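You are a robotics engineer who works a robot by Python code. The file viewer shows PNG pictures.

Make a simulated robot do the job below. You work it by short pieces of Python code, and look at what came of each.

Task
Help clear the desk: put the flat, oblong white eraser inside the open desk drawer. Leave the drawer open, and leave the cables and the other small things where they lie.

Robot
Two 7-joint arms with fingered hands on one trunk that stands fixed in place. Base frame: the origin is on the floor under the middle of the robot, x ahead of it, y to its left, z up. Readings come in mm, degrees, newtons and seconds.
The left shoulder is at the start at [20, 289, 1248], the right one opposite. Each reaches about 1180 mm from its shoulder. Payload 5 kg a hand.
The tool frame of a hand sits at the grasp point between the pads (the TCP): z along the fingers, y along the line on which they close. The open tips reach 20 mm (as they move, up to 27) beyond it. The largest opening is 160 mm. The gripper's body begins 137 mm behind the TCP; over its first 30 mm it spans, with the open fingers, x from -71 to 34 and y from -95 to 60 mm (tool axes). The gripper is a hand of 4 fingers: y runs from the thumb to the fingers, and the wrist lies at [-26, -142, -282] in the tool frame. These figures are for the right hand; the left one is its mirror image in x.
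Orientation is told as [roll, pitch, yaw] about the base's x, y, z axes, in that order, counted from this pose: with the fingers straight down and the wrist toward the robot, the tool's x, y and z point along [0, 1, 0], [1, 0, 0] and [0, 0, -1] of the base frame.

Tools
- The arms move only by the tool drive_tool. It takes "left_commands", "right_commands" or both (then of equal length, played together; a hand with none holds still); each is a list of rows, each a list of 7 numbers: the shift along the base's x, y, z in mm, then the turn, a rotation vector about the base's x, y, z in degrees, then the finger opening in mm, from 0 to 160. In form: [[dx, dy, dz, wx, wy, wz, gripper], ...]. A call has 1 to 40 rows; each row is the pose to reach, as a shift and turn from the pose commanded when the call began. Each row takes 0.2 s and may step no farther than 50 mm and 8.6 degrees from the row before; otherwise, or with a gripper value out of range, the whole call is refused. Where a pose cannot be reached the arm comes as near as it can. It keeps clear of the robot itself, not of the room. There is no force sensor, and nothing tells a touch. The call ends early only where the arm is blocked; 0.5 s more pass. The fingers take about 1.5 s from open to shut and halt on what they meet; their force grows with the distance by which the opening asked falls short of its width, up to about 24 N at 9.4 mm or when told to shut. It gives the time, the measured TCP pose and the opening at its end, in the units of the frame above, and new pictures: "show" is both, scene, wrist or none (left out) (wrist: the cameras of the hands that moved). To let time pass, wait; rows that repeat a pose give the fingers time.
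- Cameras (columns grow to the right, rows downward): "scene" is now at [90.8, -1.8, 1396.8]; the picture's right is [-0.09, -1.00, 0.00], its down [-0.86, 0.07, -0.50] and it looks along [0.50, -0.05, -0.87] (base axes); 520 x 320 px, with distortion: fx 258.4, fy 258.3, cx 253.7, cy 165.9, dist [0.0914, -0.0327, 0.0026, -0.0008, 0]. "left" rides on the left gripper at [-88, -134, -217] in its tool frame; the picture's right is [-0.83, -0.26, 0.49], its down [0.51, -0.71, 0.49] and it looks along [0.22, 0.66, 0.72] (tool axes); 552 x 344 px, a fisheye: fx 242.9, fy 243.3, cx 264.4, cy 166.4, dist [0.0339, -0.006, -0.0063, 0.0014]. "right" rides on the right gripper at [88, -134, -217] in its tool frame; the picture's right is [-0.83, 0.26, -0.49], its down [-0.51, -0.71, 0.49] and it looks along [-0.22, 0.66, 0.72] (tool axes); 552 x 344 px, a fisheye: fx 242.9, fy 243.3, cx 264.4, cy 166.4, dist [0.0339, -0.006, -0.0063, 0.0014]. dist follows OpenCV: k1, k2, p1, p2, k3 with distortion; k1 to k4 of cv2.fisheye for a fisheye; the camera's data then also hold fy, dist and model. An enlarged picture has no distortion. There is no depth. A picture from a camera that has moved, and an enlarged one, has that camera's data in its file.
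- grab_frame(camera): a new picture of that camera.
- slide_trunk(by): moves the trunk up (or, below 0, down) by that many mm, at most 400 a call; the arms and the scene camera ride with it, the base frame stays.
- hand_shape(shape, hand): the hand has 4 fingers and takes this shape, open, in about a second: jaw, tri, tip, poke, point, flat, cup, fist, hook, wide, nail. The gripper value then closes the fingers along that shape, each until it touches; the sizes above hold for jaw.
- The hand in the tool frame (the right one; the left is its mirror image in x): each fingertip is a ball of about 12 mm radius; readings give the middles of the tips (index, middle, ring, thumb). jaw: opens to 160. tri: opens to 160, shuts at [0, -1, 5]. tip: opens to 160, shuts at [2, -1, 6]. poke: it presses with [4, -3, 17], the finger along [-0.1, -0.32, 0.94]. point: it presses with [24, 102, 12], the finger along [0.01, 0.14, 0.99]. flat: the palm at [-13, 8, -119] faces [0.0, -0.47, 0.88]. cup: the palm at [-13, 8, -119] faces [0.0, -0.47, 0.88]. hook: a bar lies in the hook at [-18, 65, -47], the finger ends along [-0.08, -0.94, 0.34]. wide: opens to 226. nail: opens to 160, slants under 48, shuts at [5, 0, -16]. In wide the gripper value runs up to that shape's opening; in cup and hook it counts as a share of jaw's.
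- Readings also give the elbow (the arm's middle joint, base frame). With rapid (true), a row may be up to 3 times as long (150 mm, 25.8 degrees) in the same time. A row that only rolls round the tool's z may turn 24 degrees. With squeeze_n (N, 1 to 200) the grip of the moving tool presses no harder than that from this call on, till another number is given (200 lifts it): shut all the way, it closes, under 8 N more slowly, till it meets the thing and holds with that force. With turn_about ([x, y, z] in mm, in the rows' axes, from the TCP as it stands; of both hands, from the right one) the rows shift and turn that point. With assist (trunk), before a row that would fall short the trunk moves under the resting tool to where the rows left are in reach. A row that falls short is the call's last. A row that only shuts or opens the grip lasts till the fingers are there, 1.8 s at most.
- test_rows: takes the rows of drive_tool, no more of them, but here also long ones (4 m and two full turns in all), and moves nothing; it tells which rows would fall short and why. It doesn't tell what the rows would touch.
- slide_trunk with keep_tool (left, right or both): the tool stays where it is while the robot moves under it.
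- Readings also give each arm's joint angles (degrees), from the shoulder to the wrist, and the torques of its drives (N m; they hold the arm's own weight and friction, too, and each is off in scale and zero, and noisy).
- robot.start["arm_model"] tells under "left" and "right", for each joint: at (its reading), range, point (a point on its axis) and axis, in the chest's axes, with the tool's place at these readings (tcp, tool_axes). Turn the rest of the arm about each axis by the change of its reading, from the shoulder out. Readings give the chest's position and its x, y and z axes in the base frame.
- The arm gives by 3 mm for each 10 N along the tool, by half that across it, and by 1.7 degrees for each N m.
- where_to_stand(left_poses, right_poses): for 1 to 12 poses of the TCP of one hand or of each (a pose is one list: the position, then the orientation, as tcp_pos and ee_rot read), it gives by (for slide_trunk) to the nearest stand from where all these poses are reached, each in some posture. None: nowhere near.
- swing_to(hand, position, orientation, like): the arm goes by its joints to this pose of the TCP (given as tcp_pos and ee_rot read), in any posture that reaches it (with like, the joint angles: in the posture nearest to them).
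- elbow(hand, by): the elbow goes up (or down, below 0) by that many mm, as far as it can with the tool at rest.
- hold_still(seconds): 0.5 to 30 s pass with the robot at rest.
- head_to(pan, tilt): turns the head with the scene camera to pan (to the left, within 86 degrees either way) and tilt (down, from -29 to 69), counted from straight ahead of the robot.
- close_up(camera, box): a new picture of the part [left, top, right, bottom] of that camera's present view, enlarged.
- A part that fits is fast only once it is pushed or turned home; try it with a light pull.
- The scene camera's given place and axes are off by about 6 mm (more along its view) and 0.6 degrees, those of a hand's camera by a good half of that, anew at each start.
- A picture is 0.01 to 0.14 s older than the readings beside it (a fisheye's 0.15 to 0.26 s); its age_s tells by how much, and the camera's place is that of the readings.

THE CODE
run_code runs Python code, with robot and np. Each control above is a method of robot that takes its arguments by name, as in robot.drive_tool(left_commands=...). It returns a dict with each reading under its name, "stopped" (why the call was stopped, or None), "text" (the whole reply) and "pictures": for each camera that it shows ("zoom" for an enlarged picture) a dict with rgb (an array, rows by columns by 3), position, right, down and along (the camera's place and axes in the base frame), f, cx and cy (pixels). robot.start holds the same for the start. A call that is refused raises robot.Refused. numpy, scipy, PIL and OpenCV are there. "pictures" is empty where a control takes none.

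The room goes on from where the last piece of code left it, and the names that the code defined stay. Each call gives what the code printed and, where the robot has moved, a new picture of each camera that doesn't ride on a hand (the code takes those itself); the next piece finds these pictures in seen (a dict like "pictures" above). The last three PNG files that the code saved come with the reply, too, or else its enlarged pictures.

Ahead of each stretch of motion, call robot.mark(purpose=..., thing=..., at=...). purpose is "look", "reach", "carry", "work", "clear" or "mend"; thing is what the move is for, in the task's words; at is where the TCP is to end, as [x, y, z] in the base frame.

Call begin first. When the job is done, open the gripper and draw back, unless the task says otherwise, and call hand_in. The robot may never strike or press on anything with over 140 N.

Request:
begin()

```text
The code runs in /workdir/runs/start0.
time_s: 0.0
left_tcp_pos: [642.6, 528.7, 948.4]
left_ee_rot: [-0.1, 0.1, 0.1]
left_finger_gap: 159.5
left_shape: jaw
left_fingertips: [[-11.7, 91.5, 4.8], [17.9, 92.4, 5.7], [48.1, 92.5, 0.2], [0.4, -93.1, 3.1]]
left_joint angles: [150.9, 31.7, -14.4, 112.1, -29.6, 2.7, -4.9]
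left_joint torques: [23.78, -20.25, 6.65, -17.84, 0.42, 2.48, 0.22]
left_elbow: [232.1, 532.2, 1558.7]
right_tcp_pos: [798.7, -138.9, 935.3]
right_ee_rot: [-0.1, 0.1, 0.1]
right_finger_gap: 159.5
right_shape: jaw
right_fingertips: [[10.8, 90.3, 5.0], [-18.9, 91.7, 5.7], [-47.9, 92.8, -0.6], [-0.2, -92.6, 2.7]]
right_joint angles: [133.3, -16.3, -1.1, 93.7, 56.4, -3.5, -40.3]
right_joint torques: [47.75, 12.42, -5.18, -16.92, 0.04, 1.62, 1.36]
right_elbow: [357.1, -161.2, 1518.5]
trunk travel left (down, up): [-250.0, 440.0]
chest position: [9.8, 4.0, 1248.2]
chest axes: [[1.0, 0.0004, -0.0077], [-0.0004, 1.0, -0.0029], [0.0077, 0.0029, 1.0]]
head pan, tilt: [-4.9, 59.5]
at 0 s; pictures: scene
```

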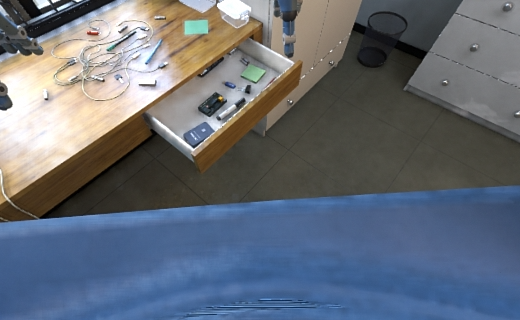

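```python
from PIL import Image
print(robot.start.keys())
print(robot.start['arm_model'])
def save(p,name,scale=1):
    im=Image.fromarray(p['rgb'])
    if scale!=1: im=im.resize((int(im.width*scale),int(im.height*scale)),Image.LANCZOS)
    im.save(name)
def info(p): return {k:(np.round(v,3).tolist() if not isinstance(v,str) else v) for k,v in p.items() if k!='rgb'}
s=robot.grab_frame(camera='scene')['pictures']['scene']; print(info(s))
z1=robot.close_up(camera='scene',box=[20,0,200,120])['pictures']['zoom']; print(info(z1), z1['rgb'].shape)
save(z1,'z1.png')
z2=robot.close_up(camera='scene',box=[130,20,320,180])['pictures']['zoom']; save(z2,'z2.png')
l=robot.grab_frame(camera='left')['pictures']['left']; print(info(l)); save(l,'l.png',2)
```

```text
dict_keys(['stopped', 'text', 'time_s', 'left_tcp_pos', 'left_ee_rot', 'left_finger_gap', 'left_shape', 'left_fingertips', 'left_joint angles', 'left_joint torques', 'left_elbow', 'right_tcp_pos', 'right_ee_rot', 'right_finger_gap', 'right_shape', 'right_fingertips', 'right_joint angles', 'right_joint torques', 'right_elbow', 'trunk travel left (down, up)', 'chest position', 'chest axes', 'head pan, tilt', 'pictures', 'arm_model'])
{'left': {'at': [150.88, 31.72, -14.38, 112.11, -29.64, 2.7, -4.89], 'range': [[-66.0, 170.0], [-23.0, 147.0], [-147.0, 147.0], [2.0, 144.0], [-164.0, 164.0], [-115.0, 115.0], [-172.0, 172.0]], 'point': [[10.3, 204.6, 1.6], [10.3, 285.4, 1.9], [65.1, 355.7, 102.2], [220.1, 527.0, 316.2], [319.5, 546.6, 224.6], [481.1, 546.6, -4.9], [514.8, 546.8, -48.3]], 'axis': [[0.0, -1.0, -0.0029], [-0.8773, -0.0014, 0.4799], [-0.4082, -0.5236, -0.7478], [-0.4624, 0.8249, -0.3252], [-0.5756, -0.0002, 0.8178], [0.0683, -0.9965, 0.0479], [-0.6133, -0.0041, 0.7898]], 'slides': [False, False, False, False, False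, False, False], 'tcp': [627.6, 521.6, -284.9], 'tool_axes': [[-0.001, 1.0, 0.0044], [0.9999, 0.0009, 0.0145], [0.0145, 0.0045, -0.9999]]}, 'right': {'at': [133.28, -16.3, -1.1, 93.71, 56.38, -3.46, -40.26], 'range': [[-66.0, 170.0], [-23.0, 147.0], [-147.0, 147.0], [2.0, 144.0], [-164.0, 164.0], [-115.0, 115.0], [-172.0, 172.0]], 'point': [[10.3, -211.9, 0.4], [10.3, -292.7, 0.2], [103.4, -255.3, 89.3], [344.6, -168.6, 272.3], [455.8, -163.5, 193.2], [637.9, -173.1, -20.2], [671.6, -172.9, -63.7]], 'axis': [[0.0, -1.0, -0.0029], [0.6912, 0.0021, -0.7226], [0.6936, 0.2788, 0.6642], [-0.1896, 0.9602, -0.205], [0.6486, -0.0342, -0.7603], [-0.5088, -0.7624, -0.3997], [0.6133, 0.0048, -0.7899]], 'slides': [False, False, False, False, False, False, False], 'tcp': [784.3, -145.2, -300.0], 'tool_axes': [[-0.0021, 1.0, 0.0045], [0.9999, 0.002, 0.0144], [0.0144, 0.0045, -0.9999]]}}
{'position': [90.8, -1.8, 1396.8], 'right': [-0.085, -0.996, 0.004], 'down': [-0.863, 0.072, -0.501], 'along': [0.498, -0.046, -0.866], 'f': 258.4, 'cx': 253.7, 'cy': 165.9, 'fy': 258.3, 'dist': [0.091, -0.033, 0.003, -0.001, 0.0], 'model': 'radial', 'age_s': 0.03}
{'position': [90.8, -1.8, 1396.8], 'right': [-0.085, -0.996, 0.004], 'down': [-0.863, 0.072, -0.501], 'along': [0.498, -0.046, -0.866], 'f': 707.5, 'cx': 635.2, 'cy': 441.8, 'age_s': 0.03} (321, 520, 3)
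{'position': [508.4, 439.6, 1165.6], 'right': [-0.257, -0.836, -0.486], 'down': [-0.711, 0.504, -0.491], 'along': [0.655, 0.219, -0.723], 'f': 242.9, 'cx': 264.4, 'cy': 166.4, 'fy': 243.3, 'dist': [0.034, -0.006, -0.006, 0.001], 'model': 'fisheye', 'age_s': 0.209}
at 0 s; pictures: z1.png, z2.png, l.png
```

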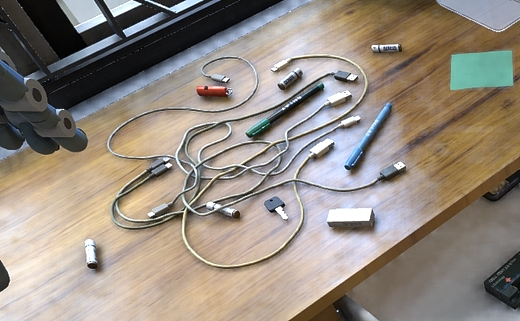

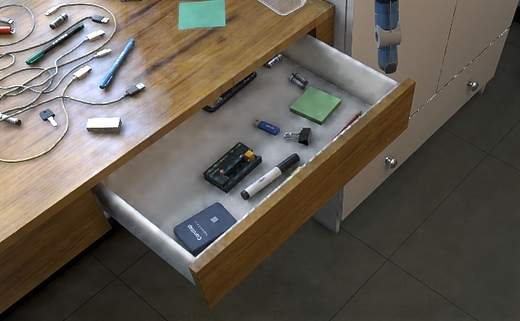

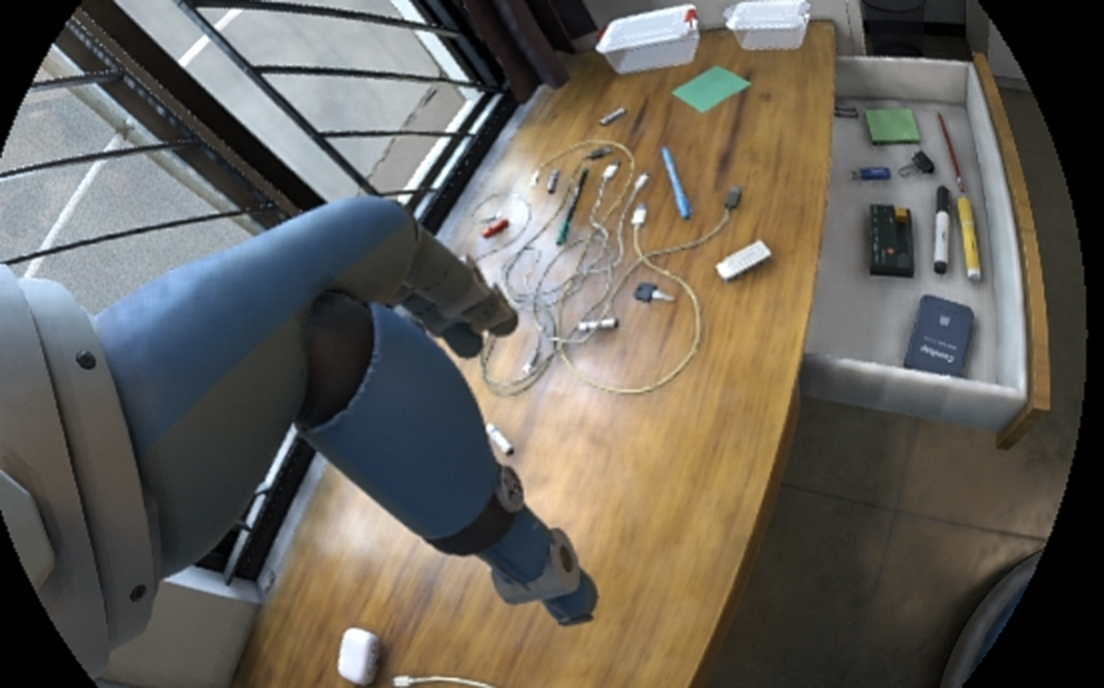

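```python
zs=robot.close_up(camera='scene',box=[128,70,168,95])['pictures']['zoom']; print(info(zs)); save(zs,'z1.png',2)
zl=robot.close_up(camera='left',box=[345,112,401,147])['pictures']['zoom']; print(info(zl)); save(zl,'z2.png',2)
r=robot.grab_frame(camera='right')['pictures']['right']; print(info(r)); save(r,'r.png',2)
```

```text
{'position': [90.8, -1.8, 1396.8], 'right': [-0.085, -0.996, 0.004], 'down': [-0.863, 0.072, -0.501], 'along': [0.498, -0.046, -0.866], 'f': 3338.5, 'cx': 1596.3, 'cy': 1218.9, 'age_s': 0.03}
{'position': [508.4, 439.6, 1165.6], 'right': [-0.257, -0.836, -0.486], 'down': [-0.711, 0.504, -0.491], 'along': [0.655, 0.219, -0.723], 'f': 1907.3, 'cx': -656.4, 'cy': 595.0, 'age_s': 0.209}
{'position': [665.8, -51.5, 1152.1], 'right': [0.261, -0.833, 0.488], 'down': [-0.708, -0.508, -0.49], 'along': [0.656, -0.218, -0.722], 'f': 242.9, 'cx': 264.4, 'cy': 166.4, 'fy': 243.3, 'dist': [0.034, -0.006, -0.006, 0.001], 'model': 'fisheye', 'age_s': 0.243}
at 0 s; pictures: z1.png, z2.png, r.png
```

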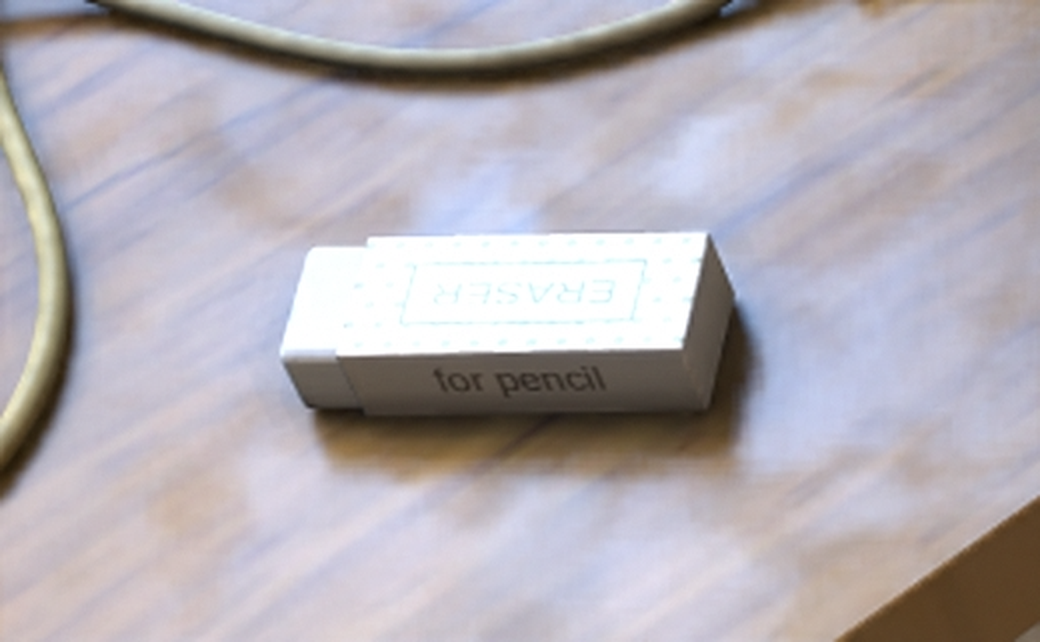

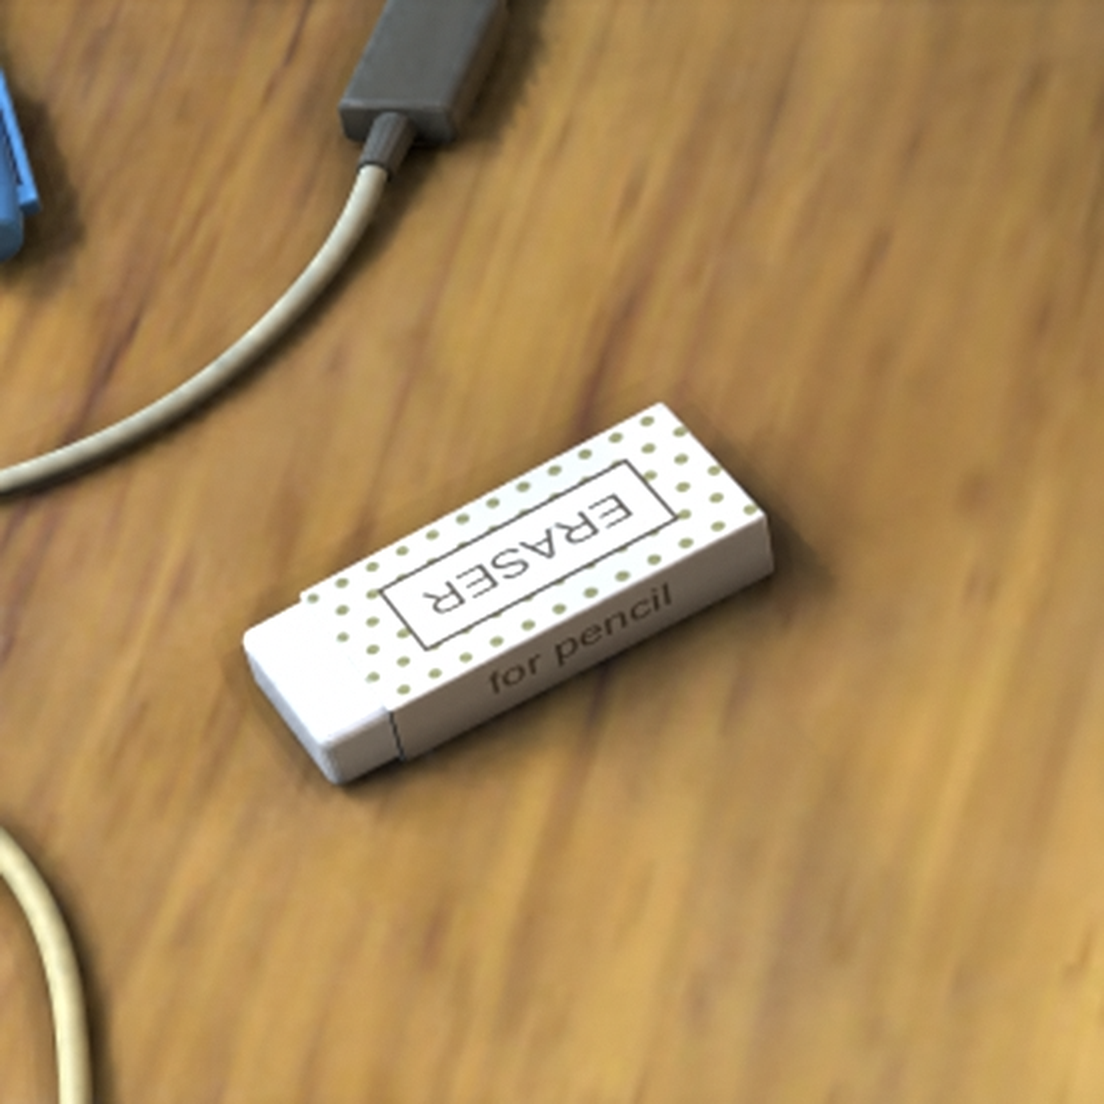

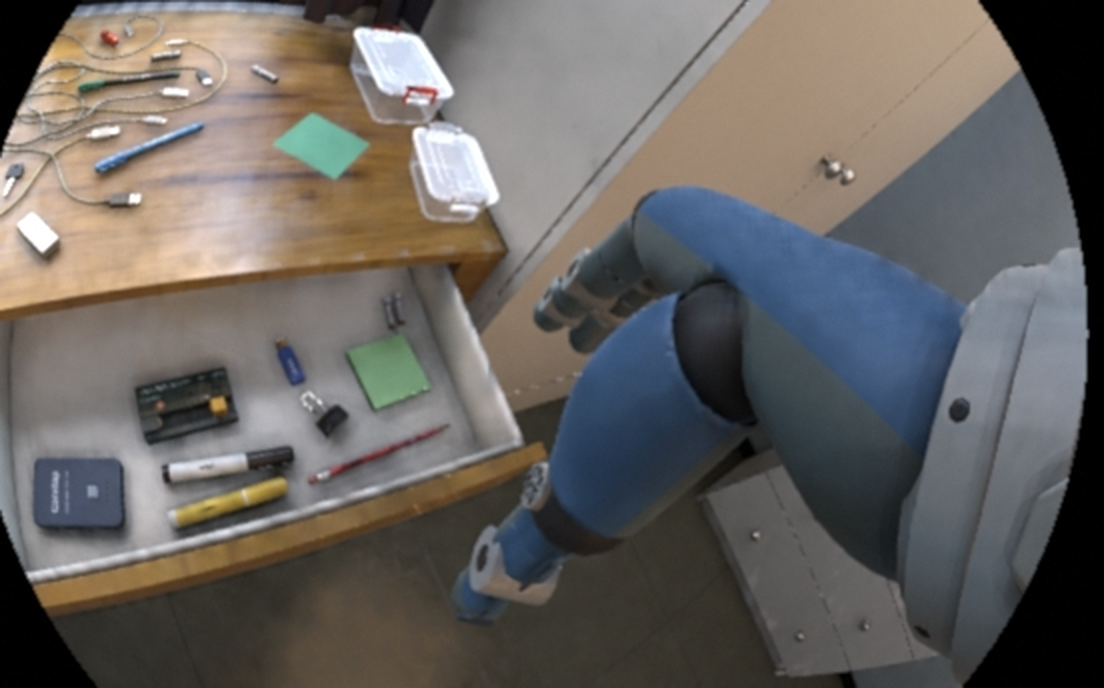

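```python
import cv2
def ray(p,u,v):
    m=p.get('model')
    if m=='fisheye':
        K=np.array([[p['f'],0,p['cx']],[0,p['fy'],p['cy']],[0,0,1.]])
        x,y=cv2.fisheye.undistortPoints(np.array([[[u,v]]],float),K,np.array(p['dist'],float))[0,0]
    elif m=='radial':
        K=np.array([[p['f'],0,p['cx']],[0,p['fy'],p['cy']],[0,0,1.]])
        x,y=cv2.undistortPoints(np.array([[[u,v]]],float),K,np.array(p['dist'],float))[0,0]
    else:
        x,y=(u-p['cx'])/p['f'],(v-p['cy'])/p['f']
    d=x*np.array(p['right'])+y*np.array(p['down'])+np.array(p['along'])
    return np.array(p['position'],float),d/np.linalg.norm(d)
def proj(p,X):
    d=np.array(X,float)-np.array(p['position'])
    R=np.array([p['right'],p['down'],p['along']]); c=np.linalg.solve(R.T,d)
    m=p.get('model')
    if m is None: return np.array([p['cx']+p['f']*c[0]/c[2],p['cy']+p['f']*c[1]/c[2]])
    K=np.array([[p['f'],0,p['cx']],[0,p['fy'],p['cy']],[0,0,1.]])
    if m=='fisheye':
        return cv2.fisheye.projectPoints(c.reshape(1,1,3),np.zeros(3),np.zeros(3),K,np.array(p['dist'],float))[0][0,0]
    return cv2.projectPoints(c.reshape(1,1,3),np.zeros(3),np.zeros(3),K,np.array(p['dist'],float))[0][0,0]
def tri(*rs):
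    A=np.zeros((3,3));b=np.zeros(3)
    for o,d in rs:
        M=np.eye(3)-np.outer(d,d);A+=M;b+=M@o
    X=np.linalg.solve(A,b)
    return X,[round(float(np.linalg.norm((np.eye(3)-np.outer(d,d))@(X-o))),1) for o,d in rs]
def onz(r,z):
    o,d=r; return o+d*(z-o[2])/d[2]
def h(a): return ((a[0]+.5)/2-.5,(a[1]+.5)/2-.5)
np.set_printoptions(precision=1,suppress=True)
pairs={'far-right top':((707,233),(661,403)),'near-right top':((683,349),(766,514)),'near sleeve top':((336,356),(390,710)),'far sleeve top':((368,238),(302,592)),'near-right bottom':((708,408),(773,570)),'near sleeve bottom':((364,415),(403,760)),'near-left top':((281,356),(325,748)),'far-left top':((311,248),(244,637))}
for k,(a,b) in pairs.items():
    print(k,*tri(ray(zs,*h(a)),ray(zl,*h(b))))
zr=robot.close_up(camera='right',box=[0,95,45,140])['pictures']['zoom']; print(info(zr)); save(zr,'z1.png',2)
zld=robot.close_up(camera='left',box=[390,15,540,235])['pictures']['zoom']; print(info(zld),zld['rgb'].shape); save(zld,'z2.png',2)
zrd=robot.close_up(camera='right',box=[0,120,280,320])['pictures']['zoom']; print(info(zrd),zrd['rgb'].shape); save(zrd,'z3.png',2)
```

```text
far-right top [843.1 280.7 740. ] [7.5, 7.5]
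near-right top [819.3 281.6 740.8] [7.7, 7.7]
near sleeve top [823.1 329.9 739.4] [8.0, 8.0]
far sleeve top [847.2 328.5 738.6] [7.8, 7.8]
near-right bottom [819.2 281.8 730.1] [7.9, 7.9]
near sleeve bottom [822.8 330.  728.8] [8.2, 8.2]
near-left top [824.6 338.3 737.9] [8.6, 8.6]
far-left top [847.3 337.1 736.9] [8.2, 8.2]
{'position': [665.8, -51.5, 1152.1], 'right': [0.261, -0.833, 0.488], 'down': [-0.708, -0.508, -0.49], 'along': [0.656, -0.218, -0.722], 'f': 822.1, 'cx': 1562.6, 'cy': 547.3, 'age_s': 0.243}
{'position': [508.4, 439.6, 1165.6], 'right': [-0.257, -0.836, -0.486], 'down': [-0.711, 0.504, -0.491], 'along': [0.655, 0.219, -0.723], 'f': 128.7, 'cx': 275.8, 'cy': 275.8, 'age_s': 0.209} (552, 552, 3)
{'position': [665.8, -51.5, 1152.1], 'right': [0.261, -0.833, 0.488], 'down': [-0.708, -0.508, -0.49], 'along': [0.656, -0.218, -0.722], 'f': 223.7, 'cx': 479.8, 'cy': 71.9, 'age_s': 0.243} (552, 552, 3)
at 0 s; pictures: z1.png, z2.png, z3.png
```

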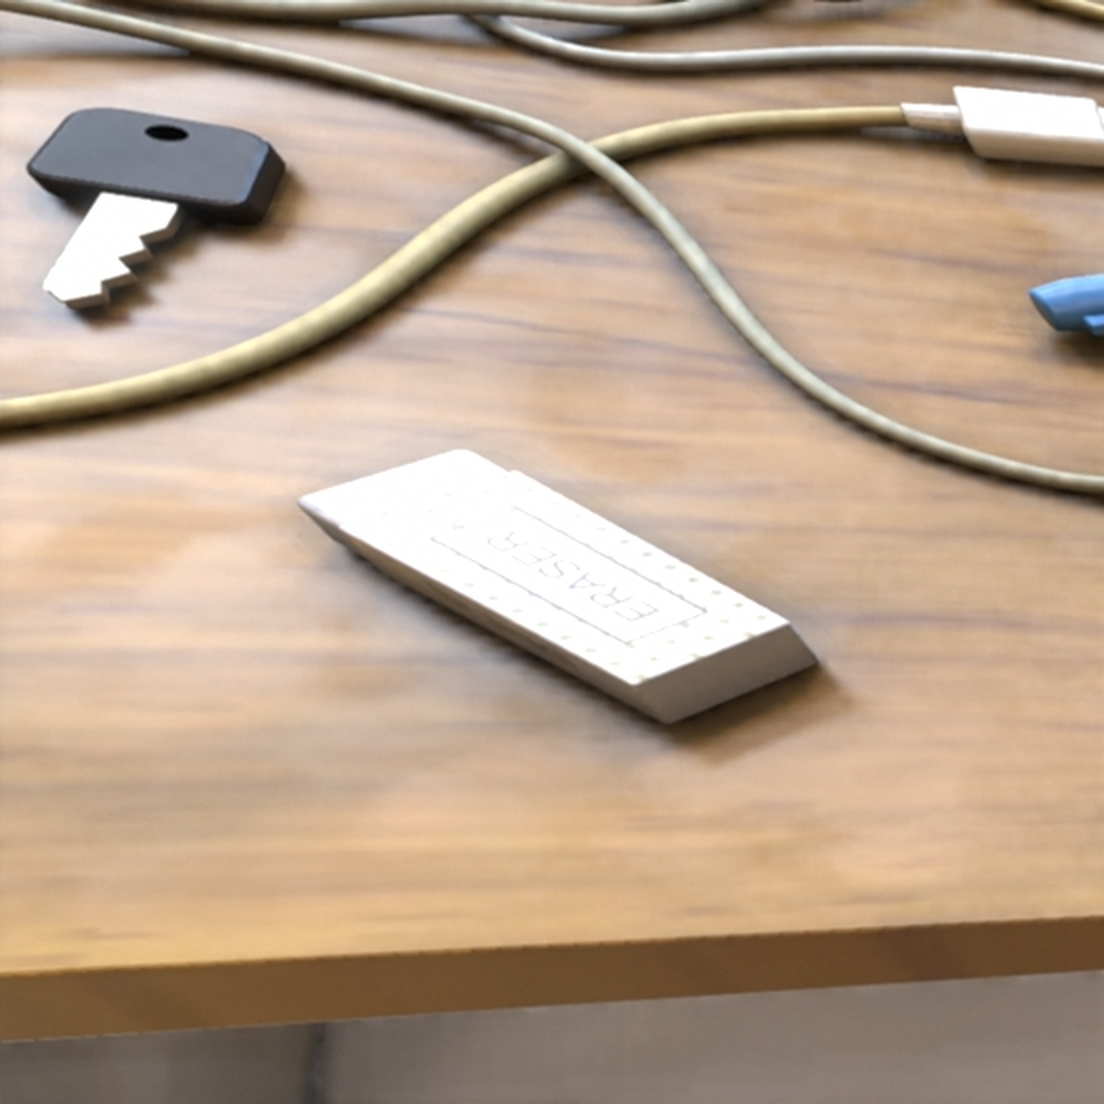

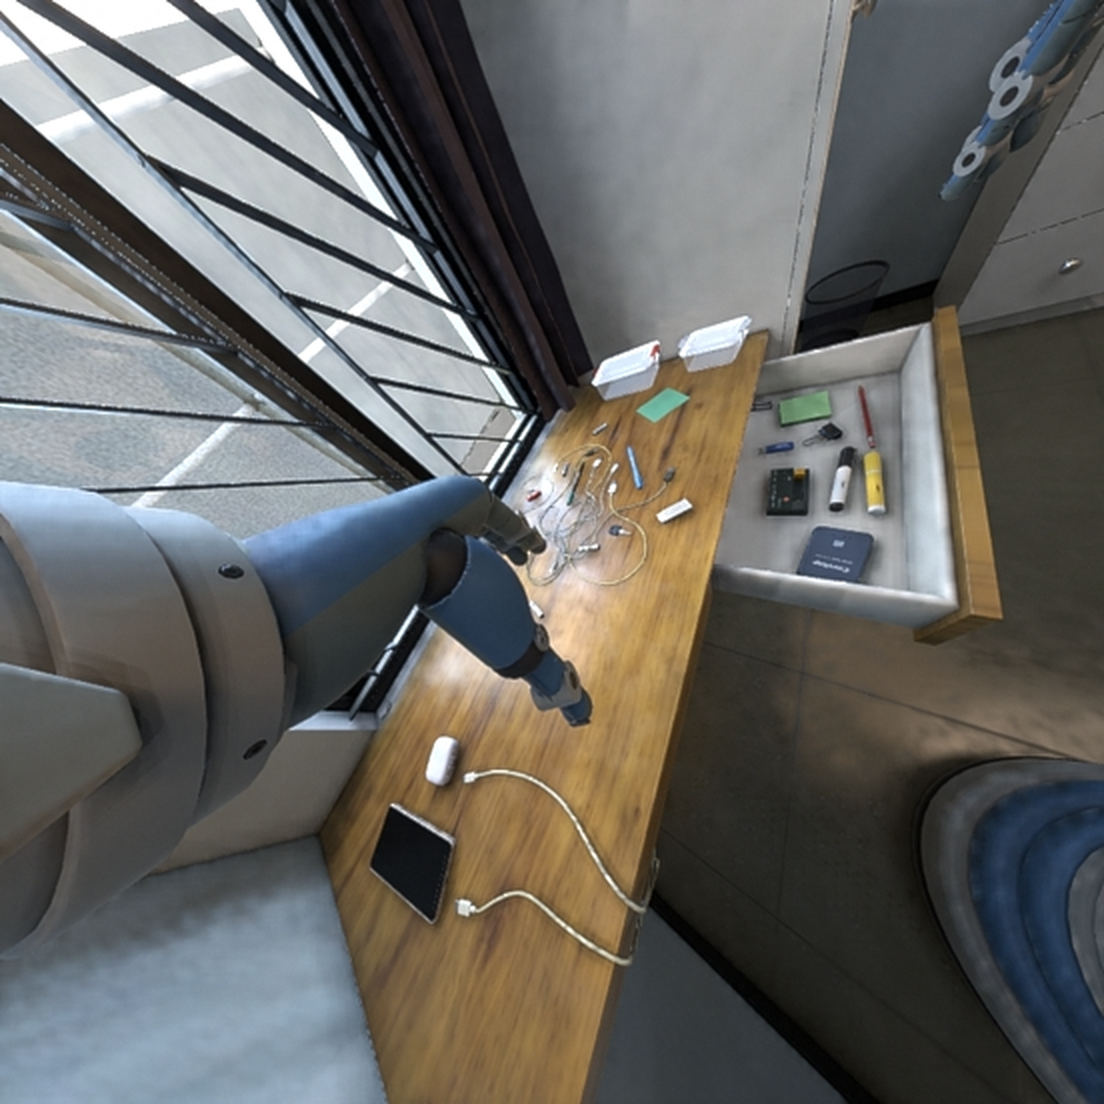

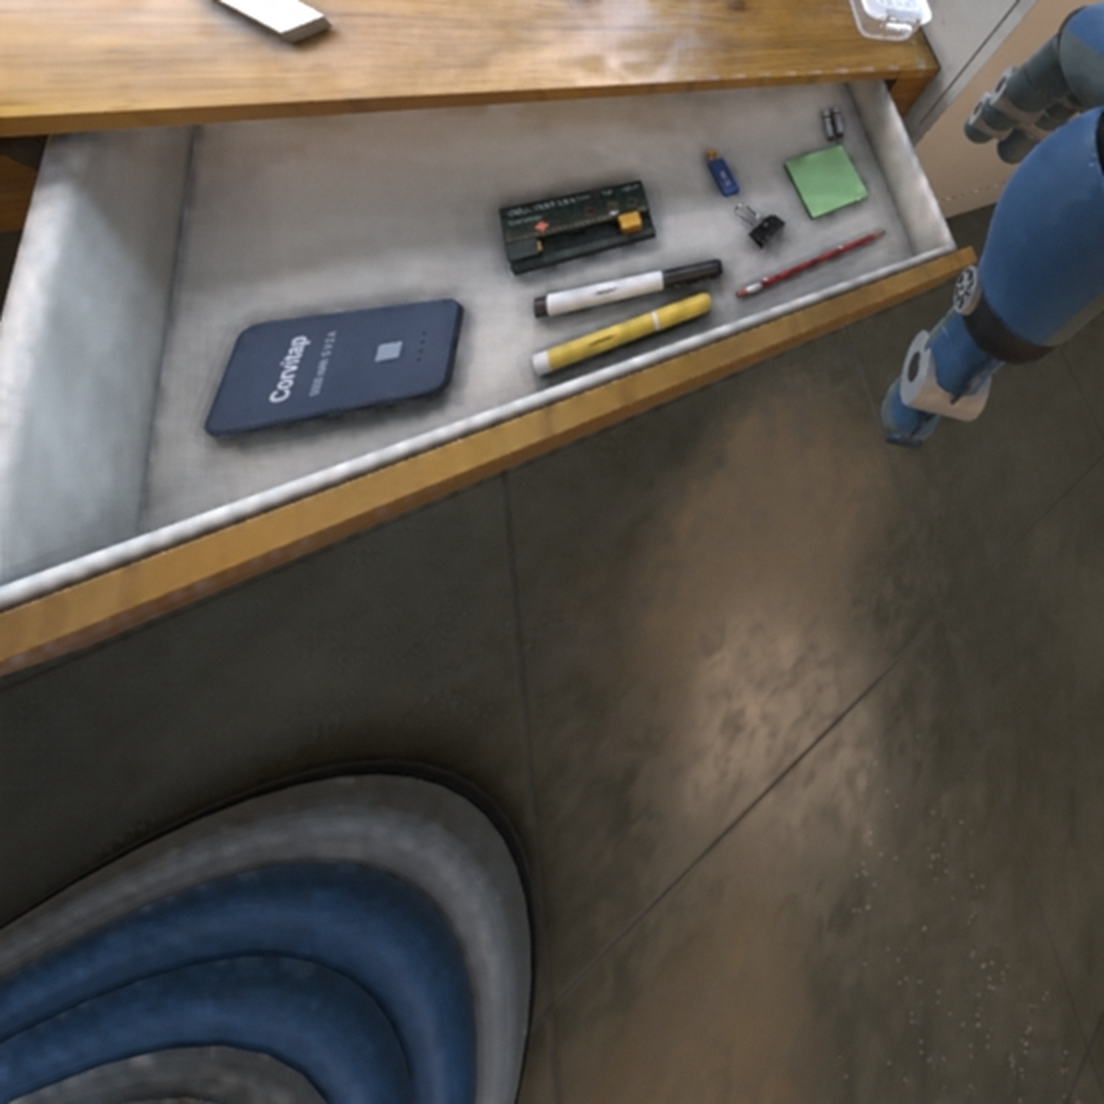

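```python
pr={'far-right top':(790,623),'near-right top':(637,685),'far sleeve top':(516,470),'near-right bottom':(671,722),'near-left top':(299,499),'far-left top':(463,449)}
for k,c in pr.items():
    a,b=pairs[k]
    rs,rl,rr=ray(zs,*h(a)),ray(zl,*h(b)),ray(zr,*h(c))
    print(k,'LR',*tri(rl,rr),'SR',*tri(rs,rr),'all',*tri(rs,rl,rr))
zld2=robot.close_up(camera='left',box=[395,105,505,215])['pictures']['zoom']; print(info(zld2)); save(zld2,'z1.png',2)
zrd2=robot.close_up(camera='right',box=[0,150,150,300])['pictures']['zoom']; print(info(zrd2)); save(zrd2,'z2.png',2)
zsd2=robot.close_up(camera='scene',box=[135,45,295,175])['pictures']['zoom']; print(info(zsd2)); save(zsd2,'z3.png',2)
```

```text
far-right top LR [817.8 292.  759.4] [1.3, 1.3] SR [804.1 263.5 786.2] [3.4, 3.4] all [820.8 283.2 761.5] [14.4, 9.1, 7.5]
near-right top LR [795.7 292.8 759.5] [1.3, 1.3] SR [783.9 265.  785.2] [3.5, 3.5] all [798.7 284.  761.6] [14.2, 9.1, 7.4]
far sleeve top LR [820.1 337.8 760.1] [1.1, 1.1] SR [806.8 307.2 786. ] [3.1, 3.1] all [823.  328.8 762.3] [14.7, 9.5, 7.2]
near-right bottom LR [795.8 293.  748.9] [1.2, 1.2] SR [784.  265.2 775.3] [3.7, 3.7] all [798.8 284.2 751.2] [14.4, 9.2, 7.4]
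near-left top LR [799.  347.4 758.5] [0.9, 0.9] SR [787.5 316.5 784.3] [3.0, 3.0] all [802.  338.1 761.1] [14.9, 9.9, 7.0]
far-left top LR [819.6 346.2 758.8] [1.1, 1.1] SR [806.3 314.7 785.3] [3.0, 3.0] all [822.5 336.9 761.2] [15.0, 9.8, 7.2]
{'position': [508.4, 439.6, 1165.6], 'right': [-0.257, -0.836, -0.486], 'down': [-0.711, 0.504, -0.491], 'along': [0.655, 0.219, -0.723], 'f': 602.2, 'cx': -355.3, 'cy': 301.1, 'age_s': 0.209}
{'position': [665.8, -51.5, 1152.1], 'right': [0.261, -0.833, 0.488], 'down': [-0.708, -0.508, -0.49], 'along': [0.656, -0.218, -0.722], 'f': 244.7, 'cx': 524.6, 'cy': 27.1, 'age_s': 0.243}
{'position': [90.8, -1.8, 1396.8], 'right': [-0.085, -0.996, 0.004], 'down': [-0.863, 0.072, -0.501], 'along': [0.498, -0.046, -0.866], 'f': 647.0, 'cx': 354.1, 'cy': 298.1, 'age_s': 0.03}
at 0 s; pictures: z1.png, z2.png, z3.png
```

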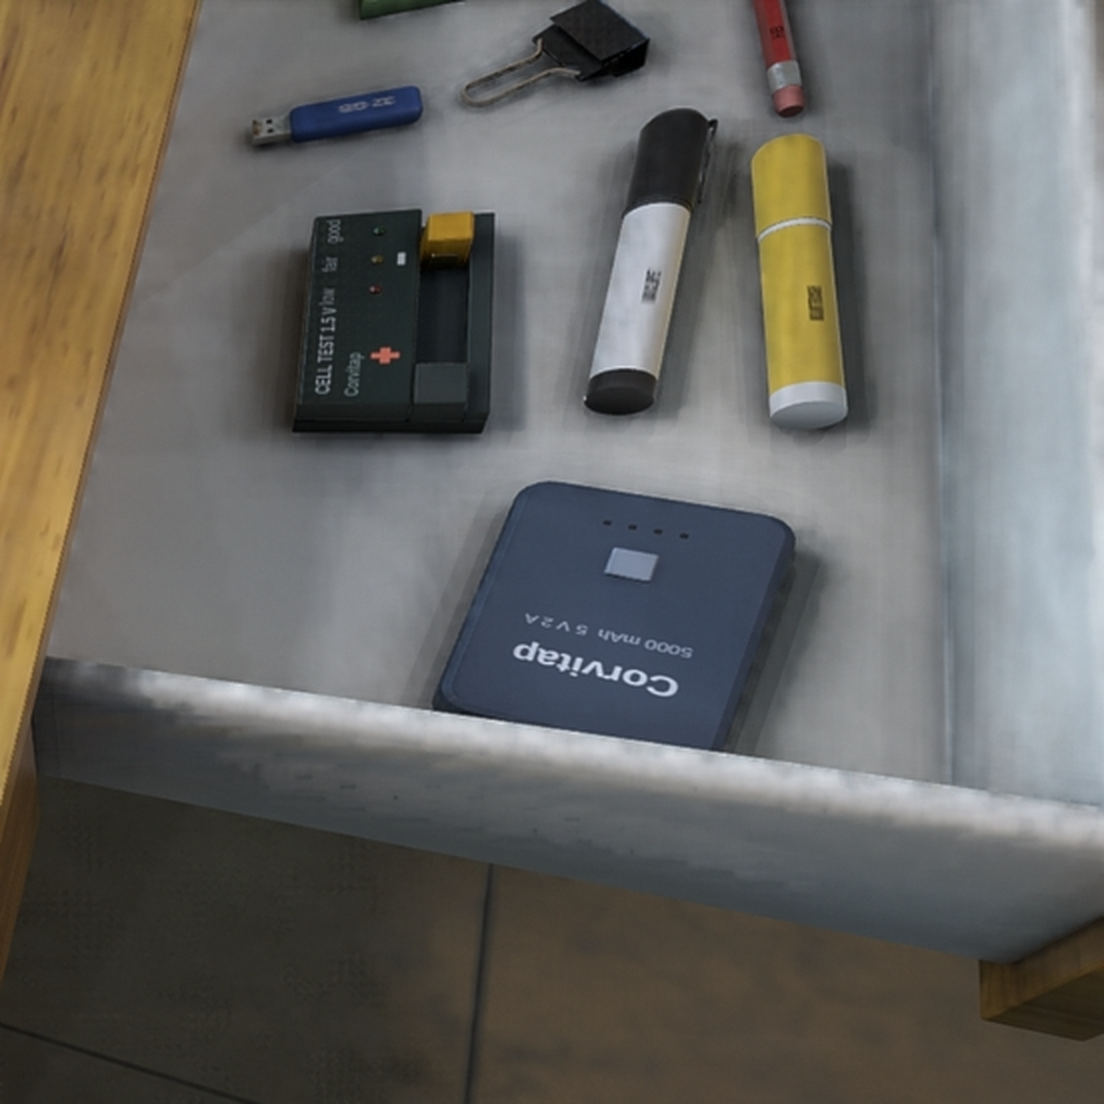

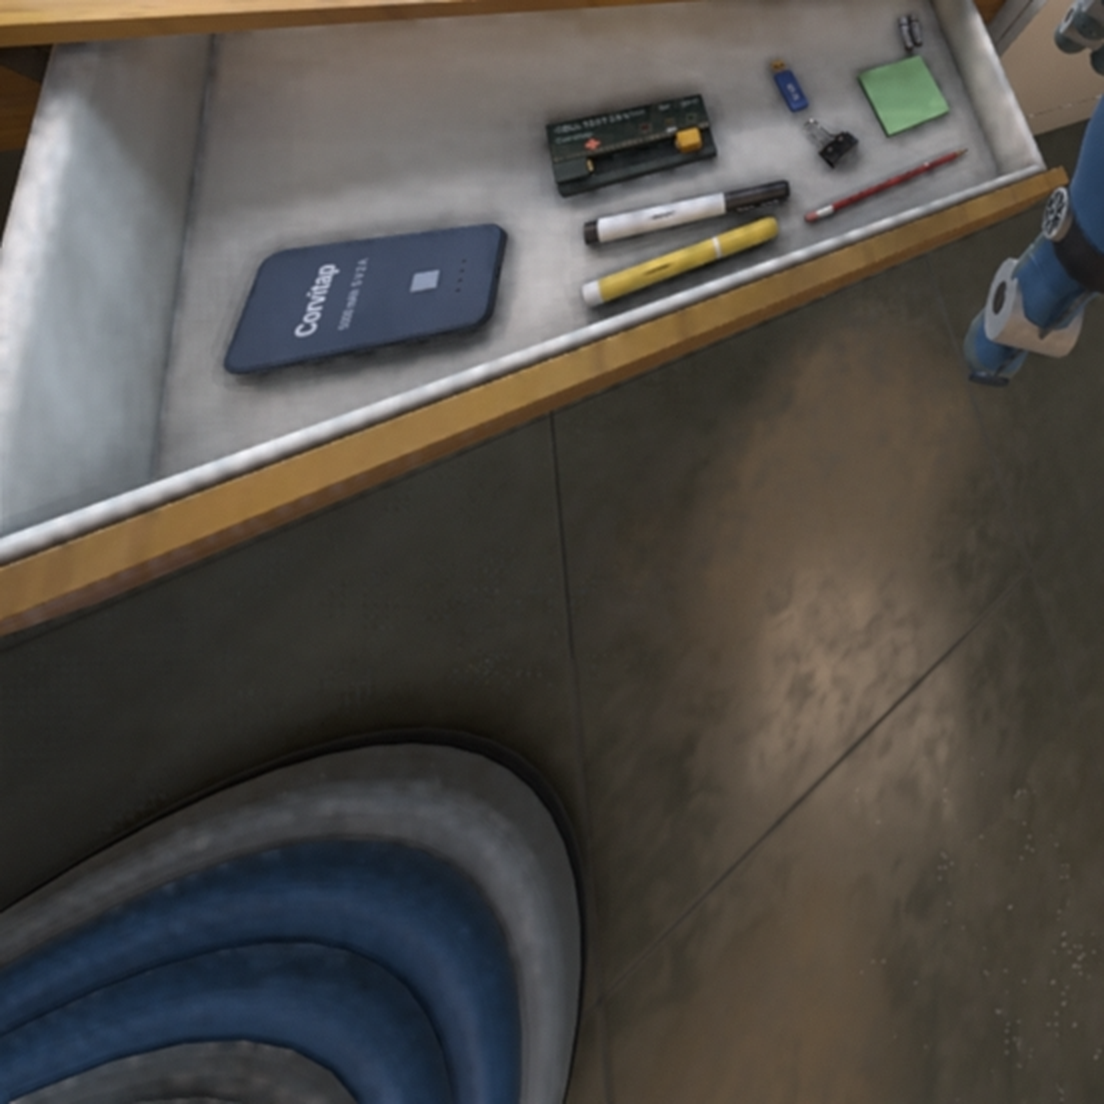

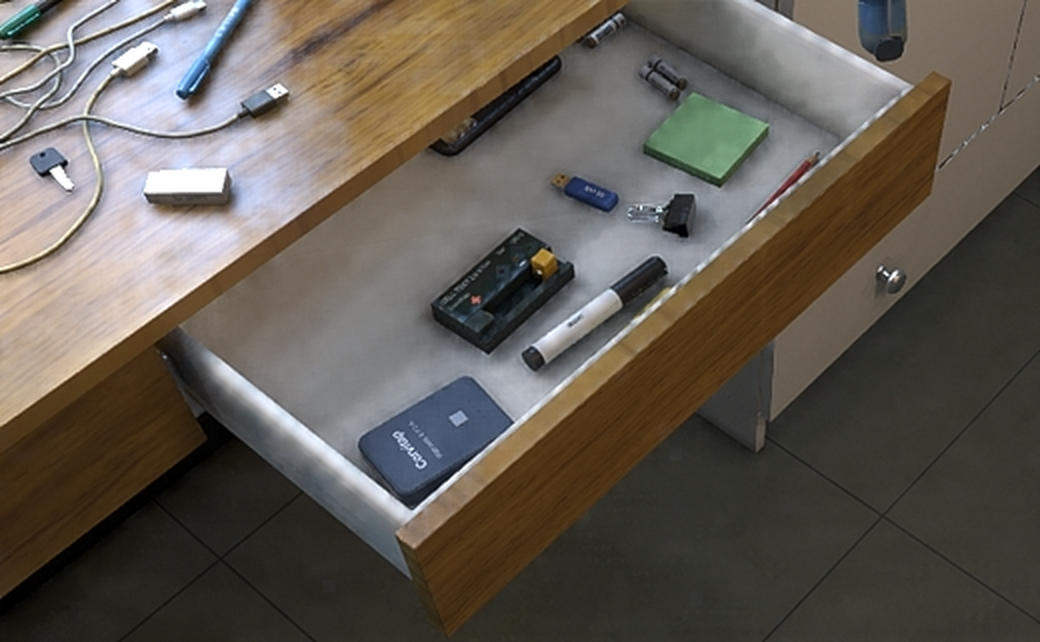

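```python
pp={'plus':((385,355),(593,145),(476,300)),'pb button':((631,564),(425,280),(458,418)),'usb tip':((255,132),(776,63),(556,181)),'pencil end':((789,105),(808,218),None),'tester corner bottom':((483,432),(562,196),(489,352)),'yellow end':((808,412),(590,295),None),'wb end':((619,398),(590,233),(533,360))}
for k,(a,b,c) in pp.items():
    X,e=tri(ray(zld2,*h(a)),ray(zrd2,*h(b)))
    print(k,X,e, None if c is None else (proj(zsd2,X)*2+.5-np.array(c)))
# ortho maps
def ortho(p,z,x0,x1,y0,y1,s=2.0):
    xs=np.arange(x1,x0,-1/s); ys=np.arange(y1,y0,-1/s)
    Y,X=np.meshgrid(ys,xs)
    P=np.stack([X,Y,np.full_like(X,z)],-1).reshape(-1,3)-np.array(p['position'])
    R=np.array([p['right'],p['down'],p['along']]); c=P@np.linalg.inv(R)
    m=p.get('model')
    if m is None: uv=np.stack([p['cx']+p['f']*c[:,0]/c[:,2],p['cy']+p['f']*c[:,1]/c[:,2]],-1)
    else:
        K=np.array([[p['f'],0,p['cx']],[0,p['fy'],p['cy']],[0,0,1.]])
        fn=cv2.fisheye.projectPoints if m=='fisheye' else cv2.projectPoints
        uv=fn(c.reshape(-1,1,3),np.zeros(3),np.zeros(3),K,np.array(p['dist'],float))[0][:,0]
    uv=uv.reshape(X.shape+(2,)).astype(np.float32)
    im=cv2.remap(np.ascontiguousarray(p['rgb']),uv[...,0],uv[...,1],cv2.INTER_CUBIC)
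    for x in range(int(np.ceil(x0/50)*50),int(x1),50):
        v=int((x1-x)*s); cv2.line(im,(0,v),(im.shape[1],v),(255,0,0),1); cv2.putText(im,str(x),(2,v-2),0,.45,(255,255,0),1)
    for y in range(int(np.ceil(y0/50)*50),int(y1),50):
        u=int((y1-y)*s); cv2.line(im,(u,0),(u,im.shape[0]),(255,0,0),1); cv2.putText(im,str(y),(u+2,12),0,.45,(255,255,0),1)
    return im
# drawer front corners
for k,(a,b) in {'front far top outer':((952,306),(972,246)),'front far top inner':((936,311),(957,251)),'desk corner':((769,330),(939,68))}.items():
    print(k,*tri(ray(zld,*h(a)),ray(zrd,*h(b))))
Image.fromarray(ortho(l,750,500,1100,-150,500,1.6)).save('z1.png')
Image.fromarray(ortho(r,750,500,1100,-150,500,1.6)).save('z2.png')
```

```text
plus [777.8 131.3 656.8] [1.8, 1.8] [-24.1  15. ]
pb button [666.6 142.3 656.2] [1.7, 1.7] [-23.6  16.4]
usb tip [920.9  71.  641.2] [1.2, 1.2] [-24.9  11.4]
pencil end [799.5 -40.  641.5] [1.8, 1.8] None
tester corner bottom [739.2 125.1 641.1] [0.8, 0.8] [-26.1  15.7]
yellow end [690.1  61.4 645.7] [1.7, 1.7] None
wb end [724.5  90.6 645.6] [1.6, 1.6] [-24.5  16.1]
front far top outer [ 917.1 -233.7  731.9] [5.1, 5.1]
front far top inner [ 913.5 -216.8  732. ] [5.2, 5.2]
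desk corner [1135.6 -108.1  744. ] [1.1, 1.1]
at 0 s; pictures: z1.png, z2.png
```

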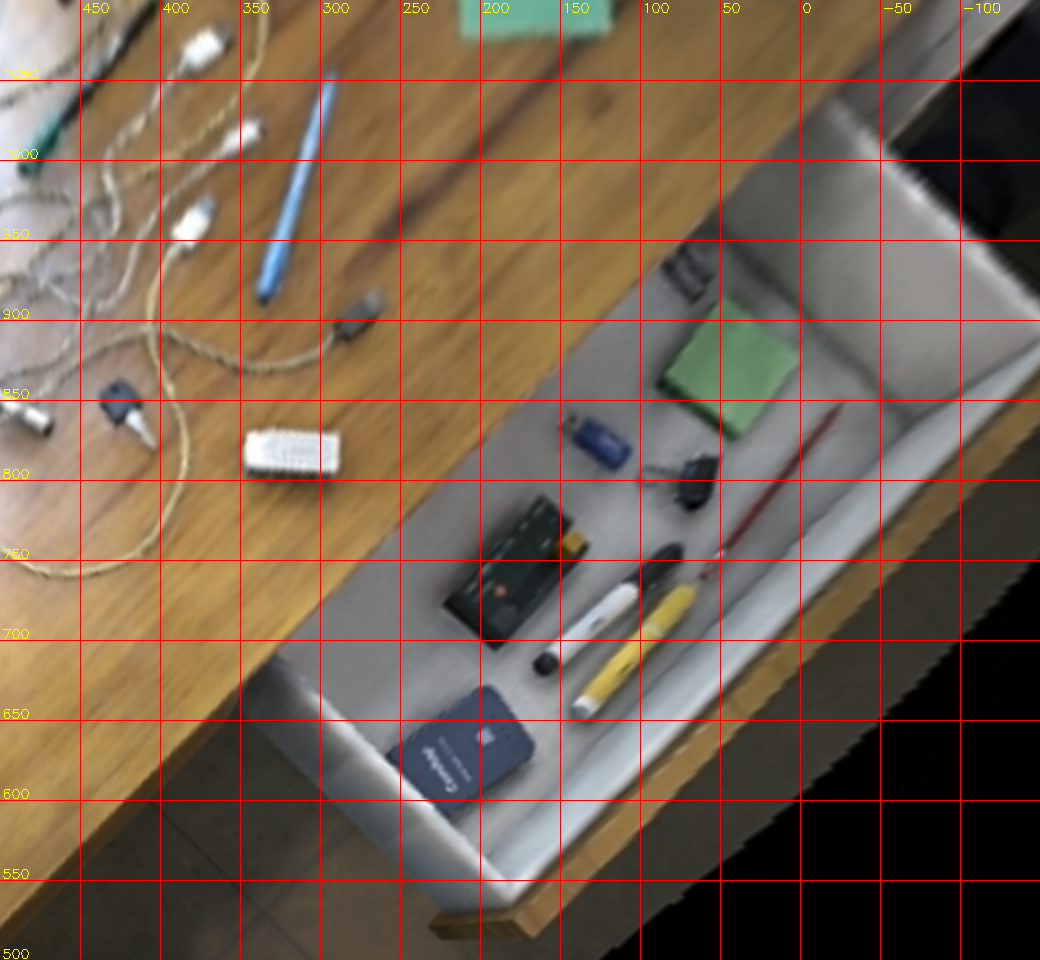

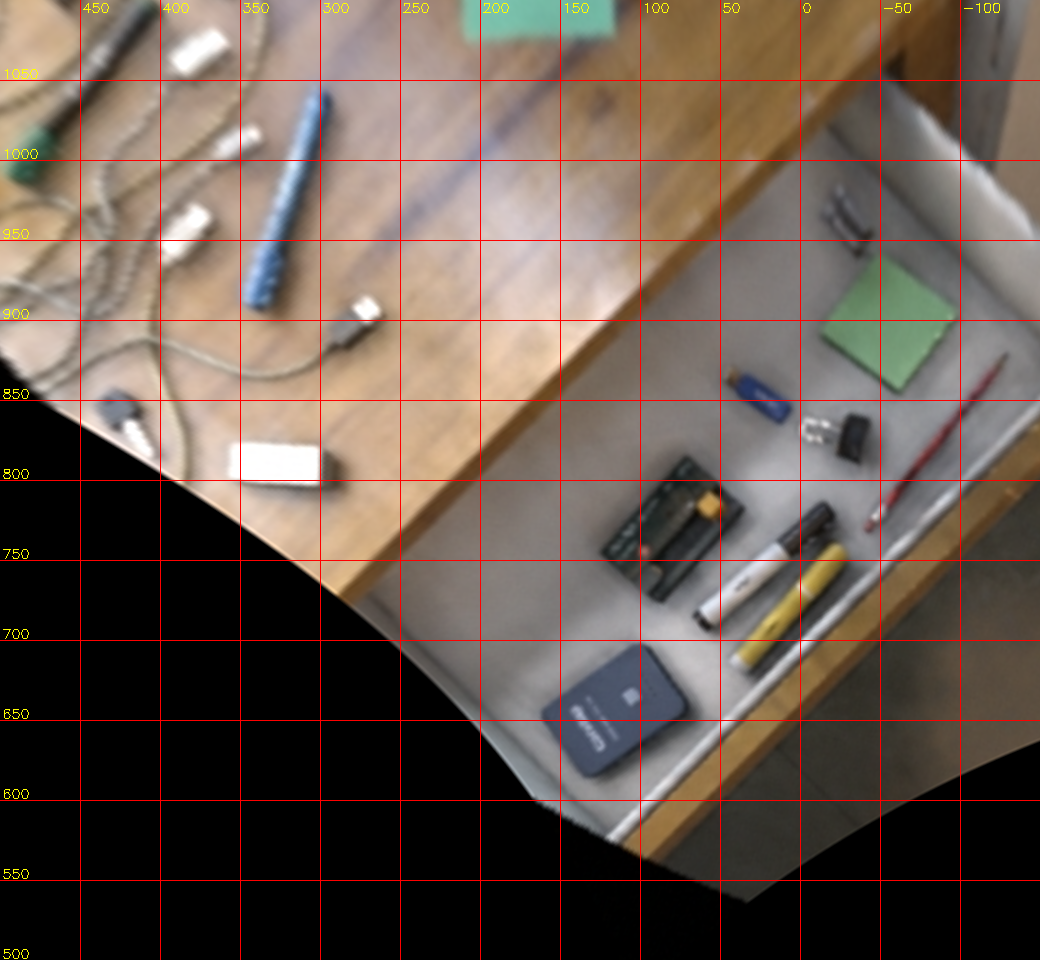

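```python
def ov(im,pts,x1,y1,s,col):
    q=np.array([[(y1-p[1])*s,(x1-p[0])*s] for p in pts],np.int32); cv2.polylines(im,[q],False,col,2)
# desk edge from the left and right views
E=[onz(ray(zld2,*h(a)),749) for a in [(200,0),(100,420),(0,805)]]+[onz(ray(zr,*h(a)),749) for a in [(0,972),(1103,917)]]
print(np.array(E), [e[0]+e[1] for e in E])
# near side wall rim: left view and right view
for z in (710,720,730):
    print(z,[onz(ray(zld2,*h(a)),z) for a in [(120,668),(1100,806)]], [onz(ray(zrd2,*h(a)),z) for a in [(53,45),(0,245)]])
    print('  front inner',[onz(ray(zld,*h(a)),z) for a in [(955,603),(930,325)]],[onz(ray(zrd,*h(a)),z) for a in [(0,590),(950,247)]])
print('floor/side',[onz(ray(zrd2,*h(a)),638) for a in [(213,40),(153,470)]])
print('floor/front',[onz(ray(zld2,*h(a)),638) for a in [(935,100),(950,780)]])
for nm,p in (('z1.png',zld),('z2.png',zrd)):
    im=ortho(p,640,500,1100,-200,400,1.7); ov(im,[E[2],E[0],E[0]+(E[0]-E[2])*1.],1100,400,1.7,(0,255,0)); Image.fromarray(im).save(nm)
```

```text
[[911.1 111.9 749. ]
 [760.3 260.5 749. ]
 [654.8 367.5 749. ]
 [719.2 299.5 749. ]
 [796.7 222.4 749. ]] [np.float64(1022.9777118597959), np.float64(1020.7985835290206), np.float64(1022.3608559578959), np.float64(1018.6965695125518), np.float64(1019.1120193564667)]
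710 [array([692.9, 301.2, 710. ]), array([552.5, 157.3, 710. ])] [array([701.9, 334.5, 710. ]), array([625.6, 258.1, 710. ])]
  front inner [array([540.7, 154.4, 710. ]), array([ 919.4, -219.9,  710. ])] [array([546.6, 156.9, 710. ]), array([ 920.7, -216.4,  710. ])]
720 [array([688.8, 304.2, 720. ]), array([551.6, 163.5, 720. ])] [array([701.1, 325.7, 720. ]), array([626.5, 251.1, 720. ])]
  front inner [array([540. , 160.7, 720. ]), array([ 910.4, -205.4,  720. ])] [array([549.3, 152.1, 720. ]), array([ 915. , -212.6,  720. ])]
730 [array([684.8, 307.3, 730. ]), array([550.6, 169.7, 730. ])] [array([700.3, 317. , 730. ]), array([627.4, 244.1, 730. ])]
  front inner [array([539.3, 166.9, 730. ]), array([ 901.3, -190.9,  730. ])] [array([552. , 147.4, 730. ]), array([ 909.2, -208.9,  730. ])]
floor/side [array([743.1, 356.1, 638. ]), array([559. , 170.5, 638. ])]
floor/front [array([776.6, -66. , 638. ]), array([579. , 130.4, 638. ])]
at 0 s; pictures: z1.png, z2.png
```

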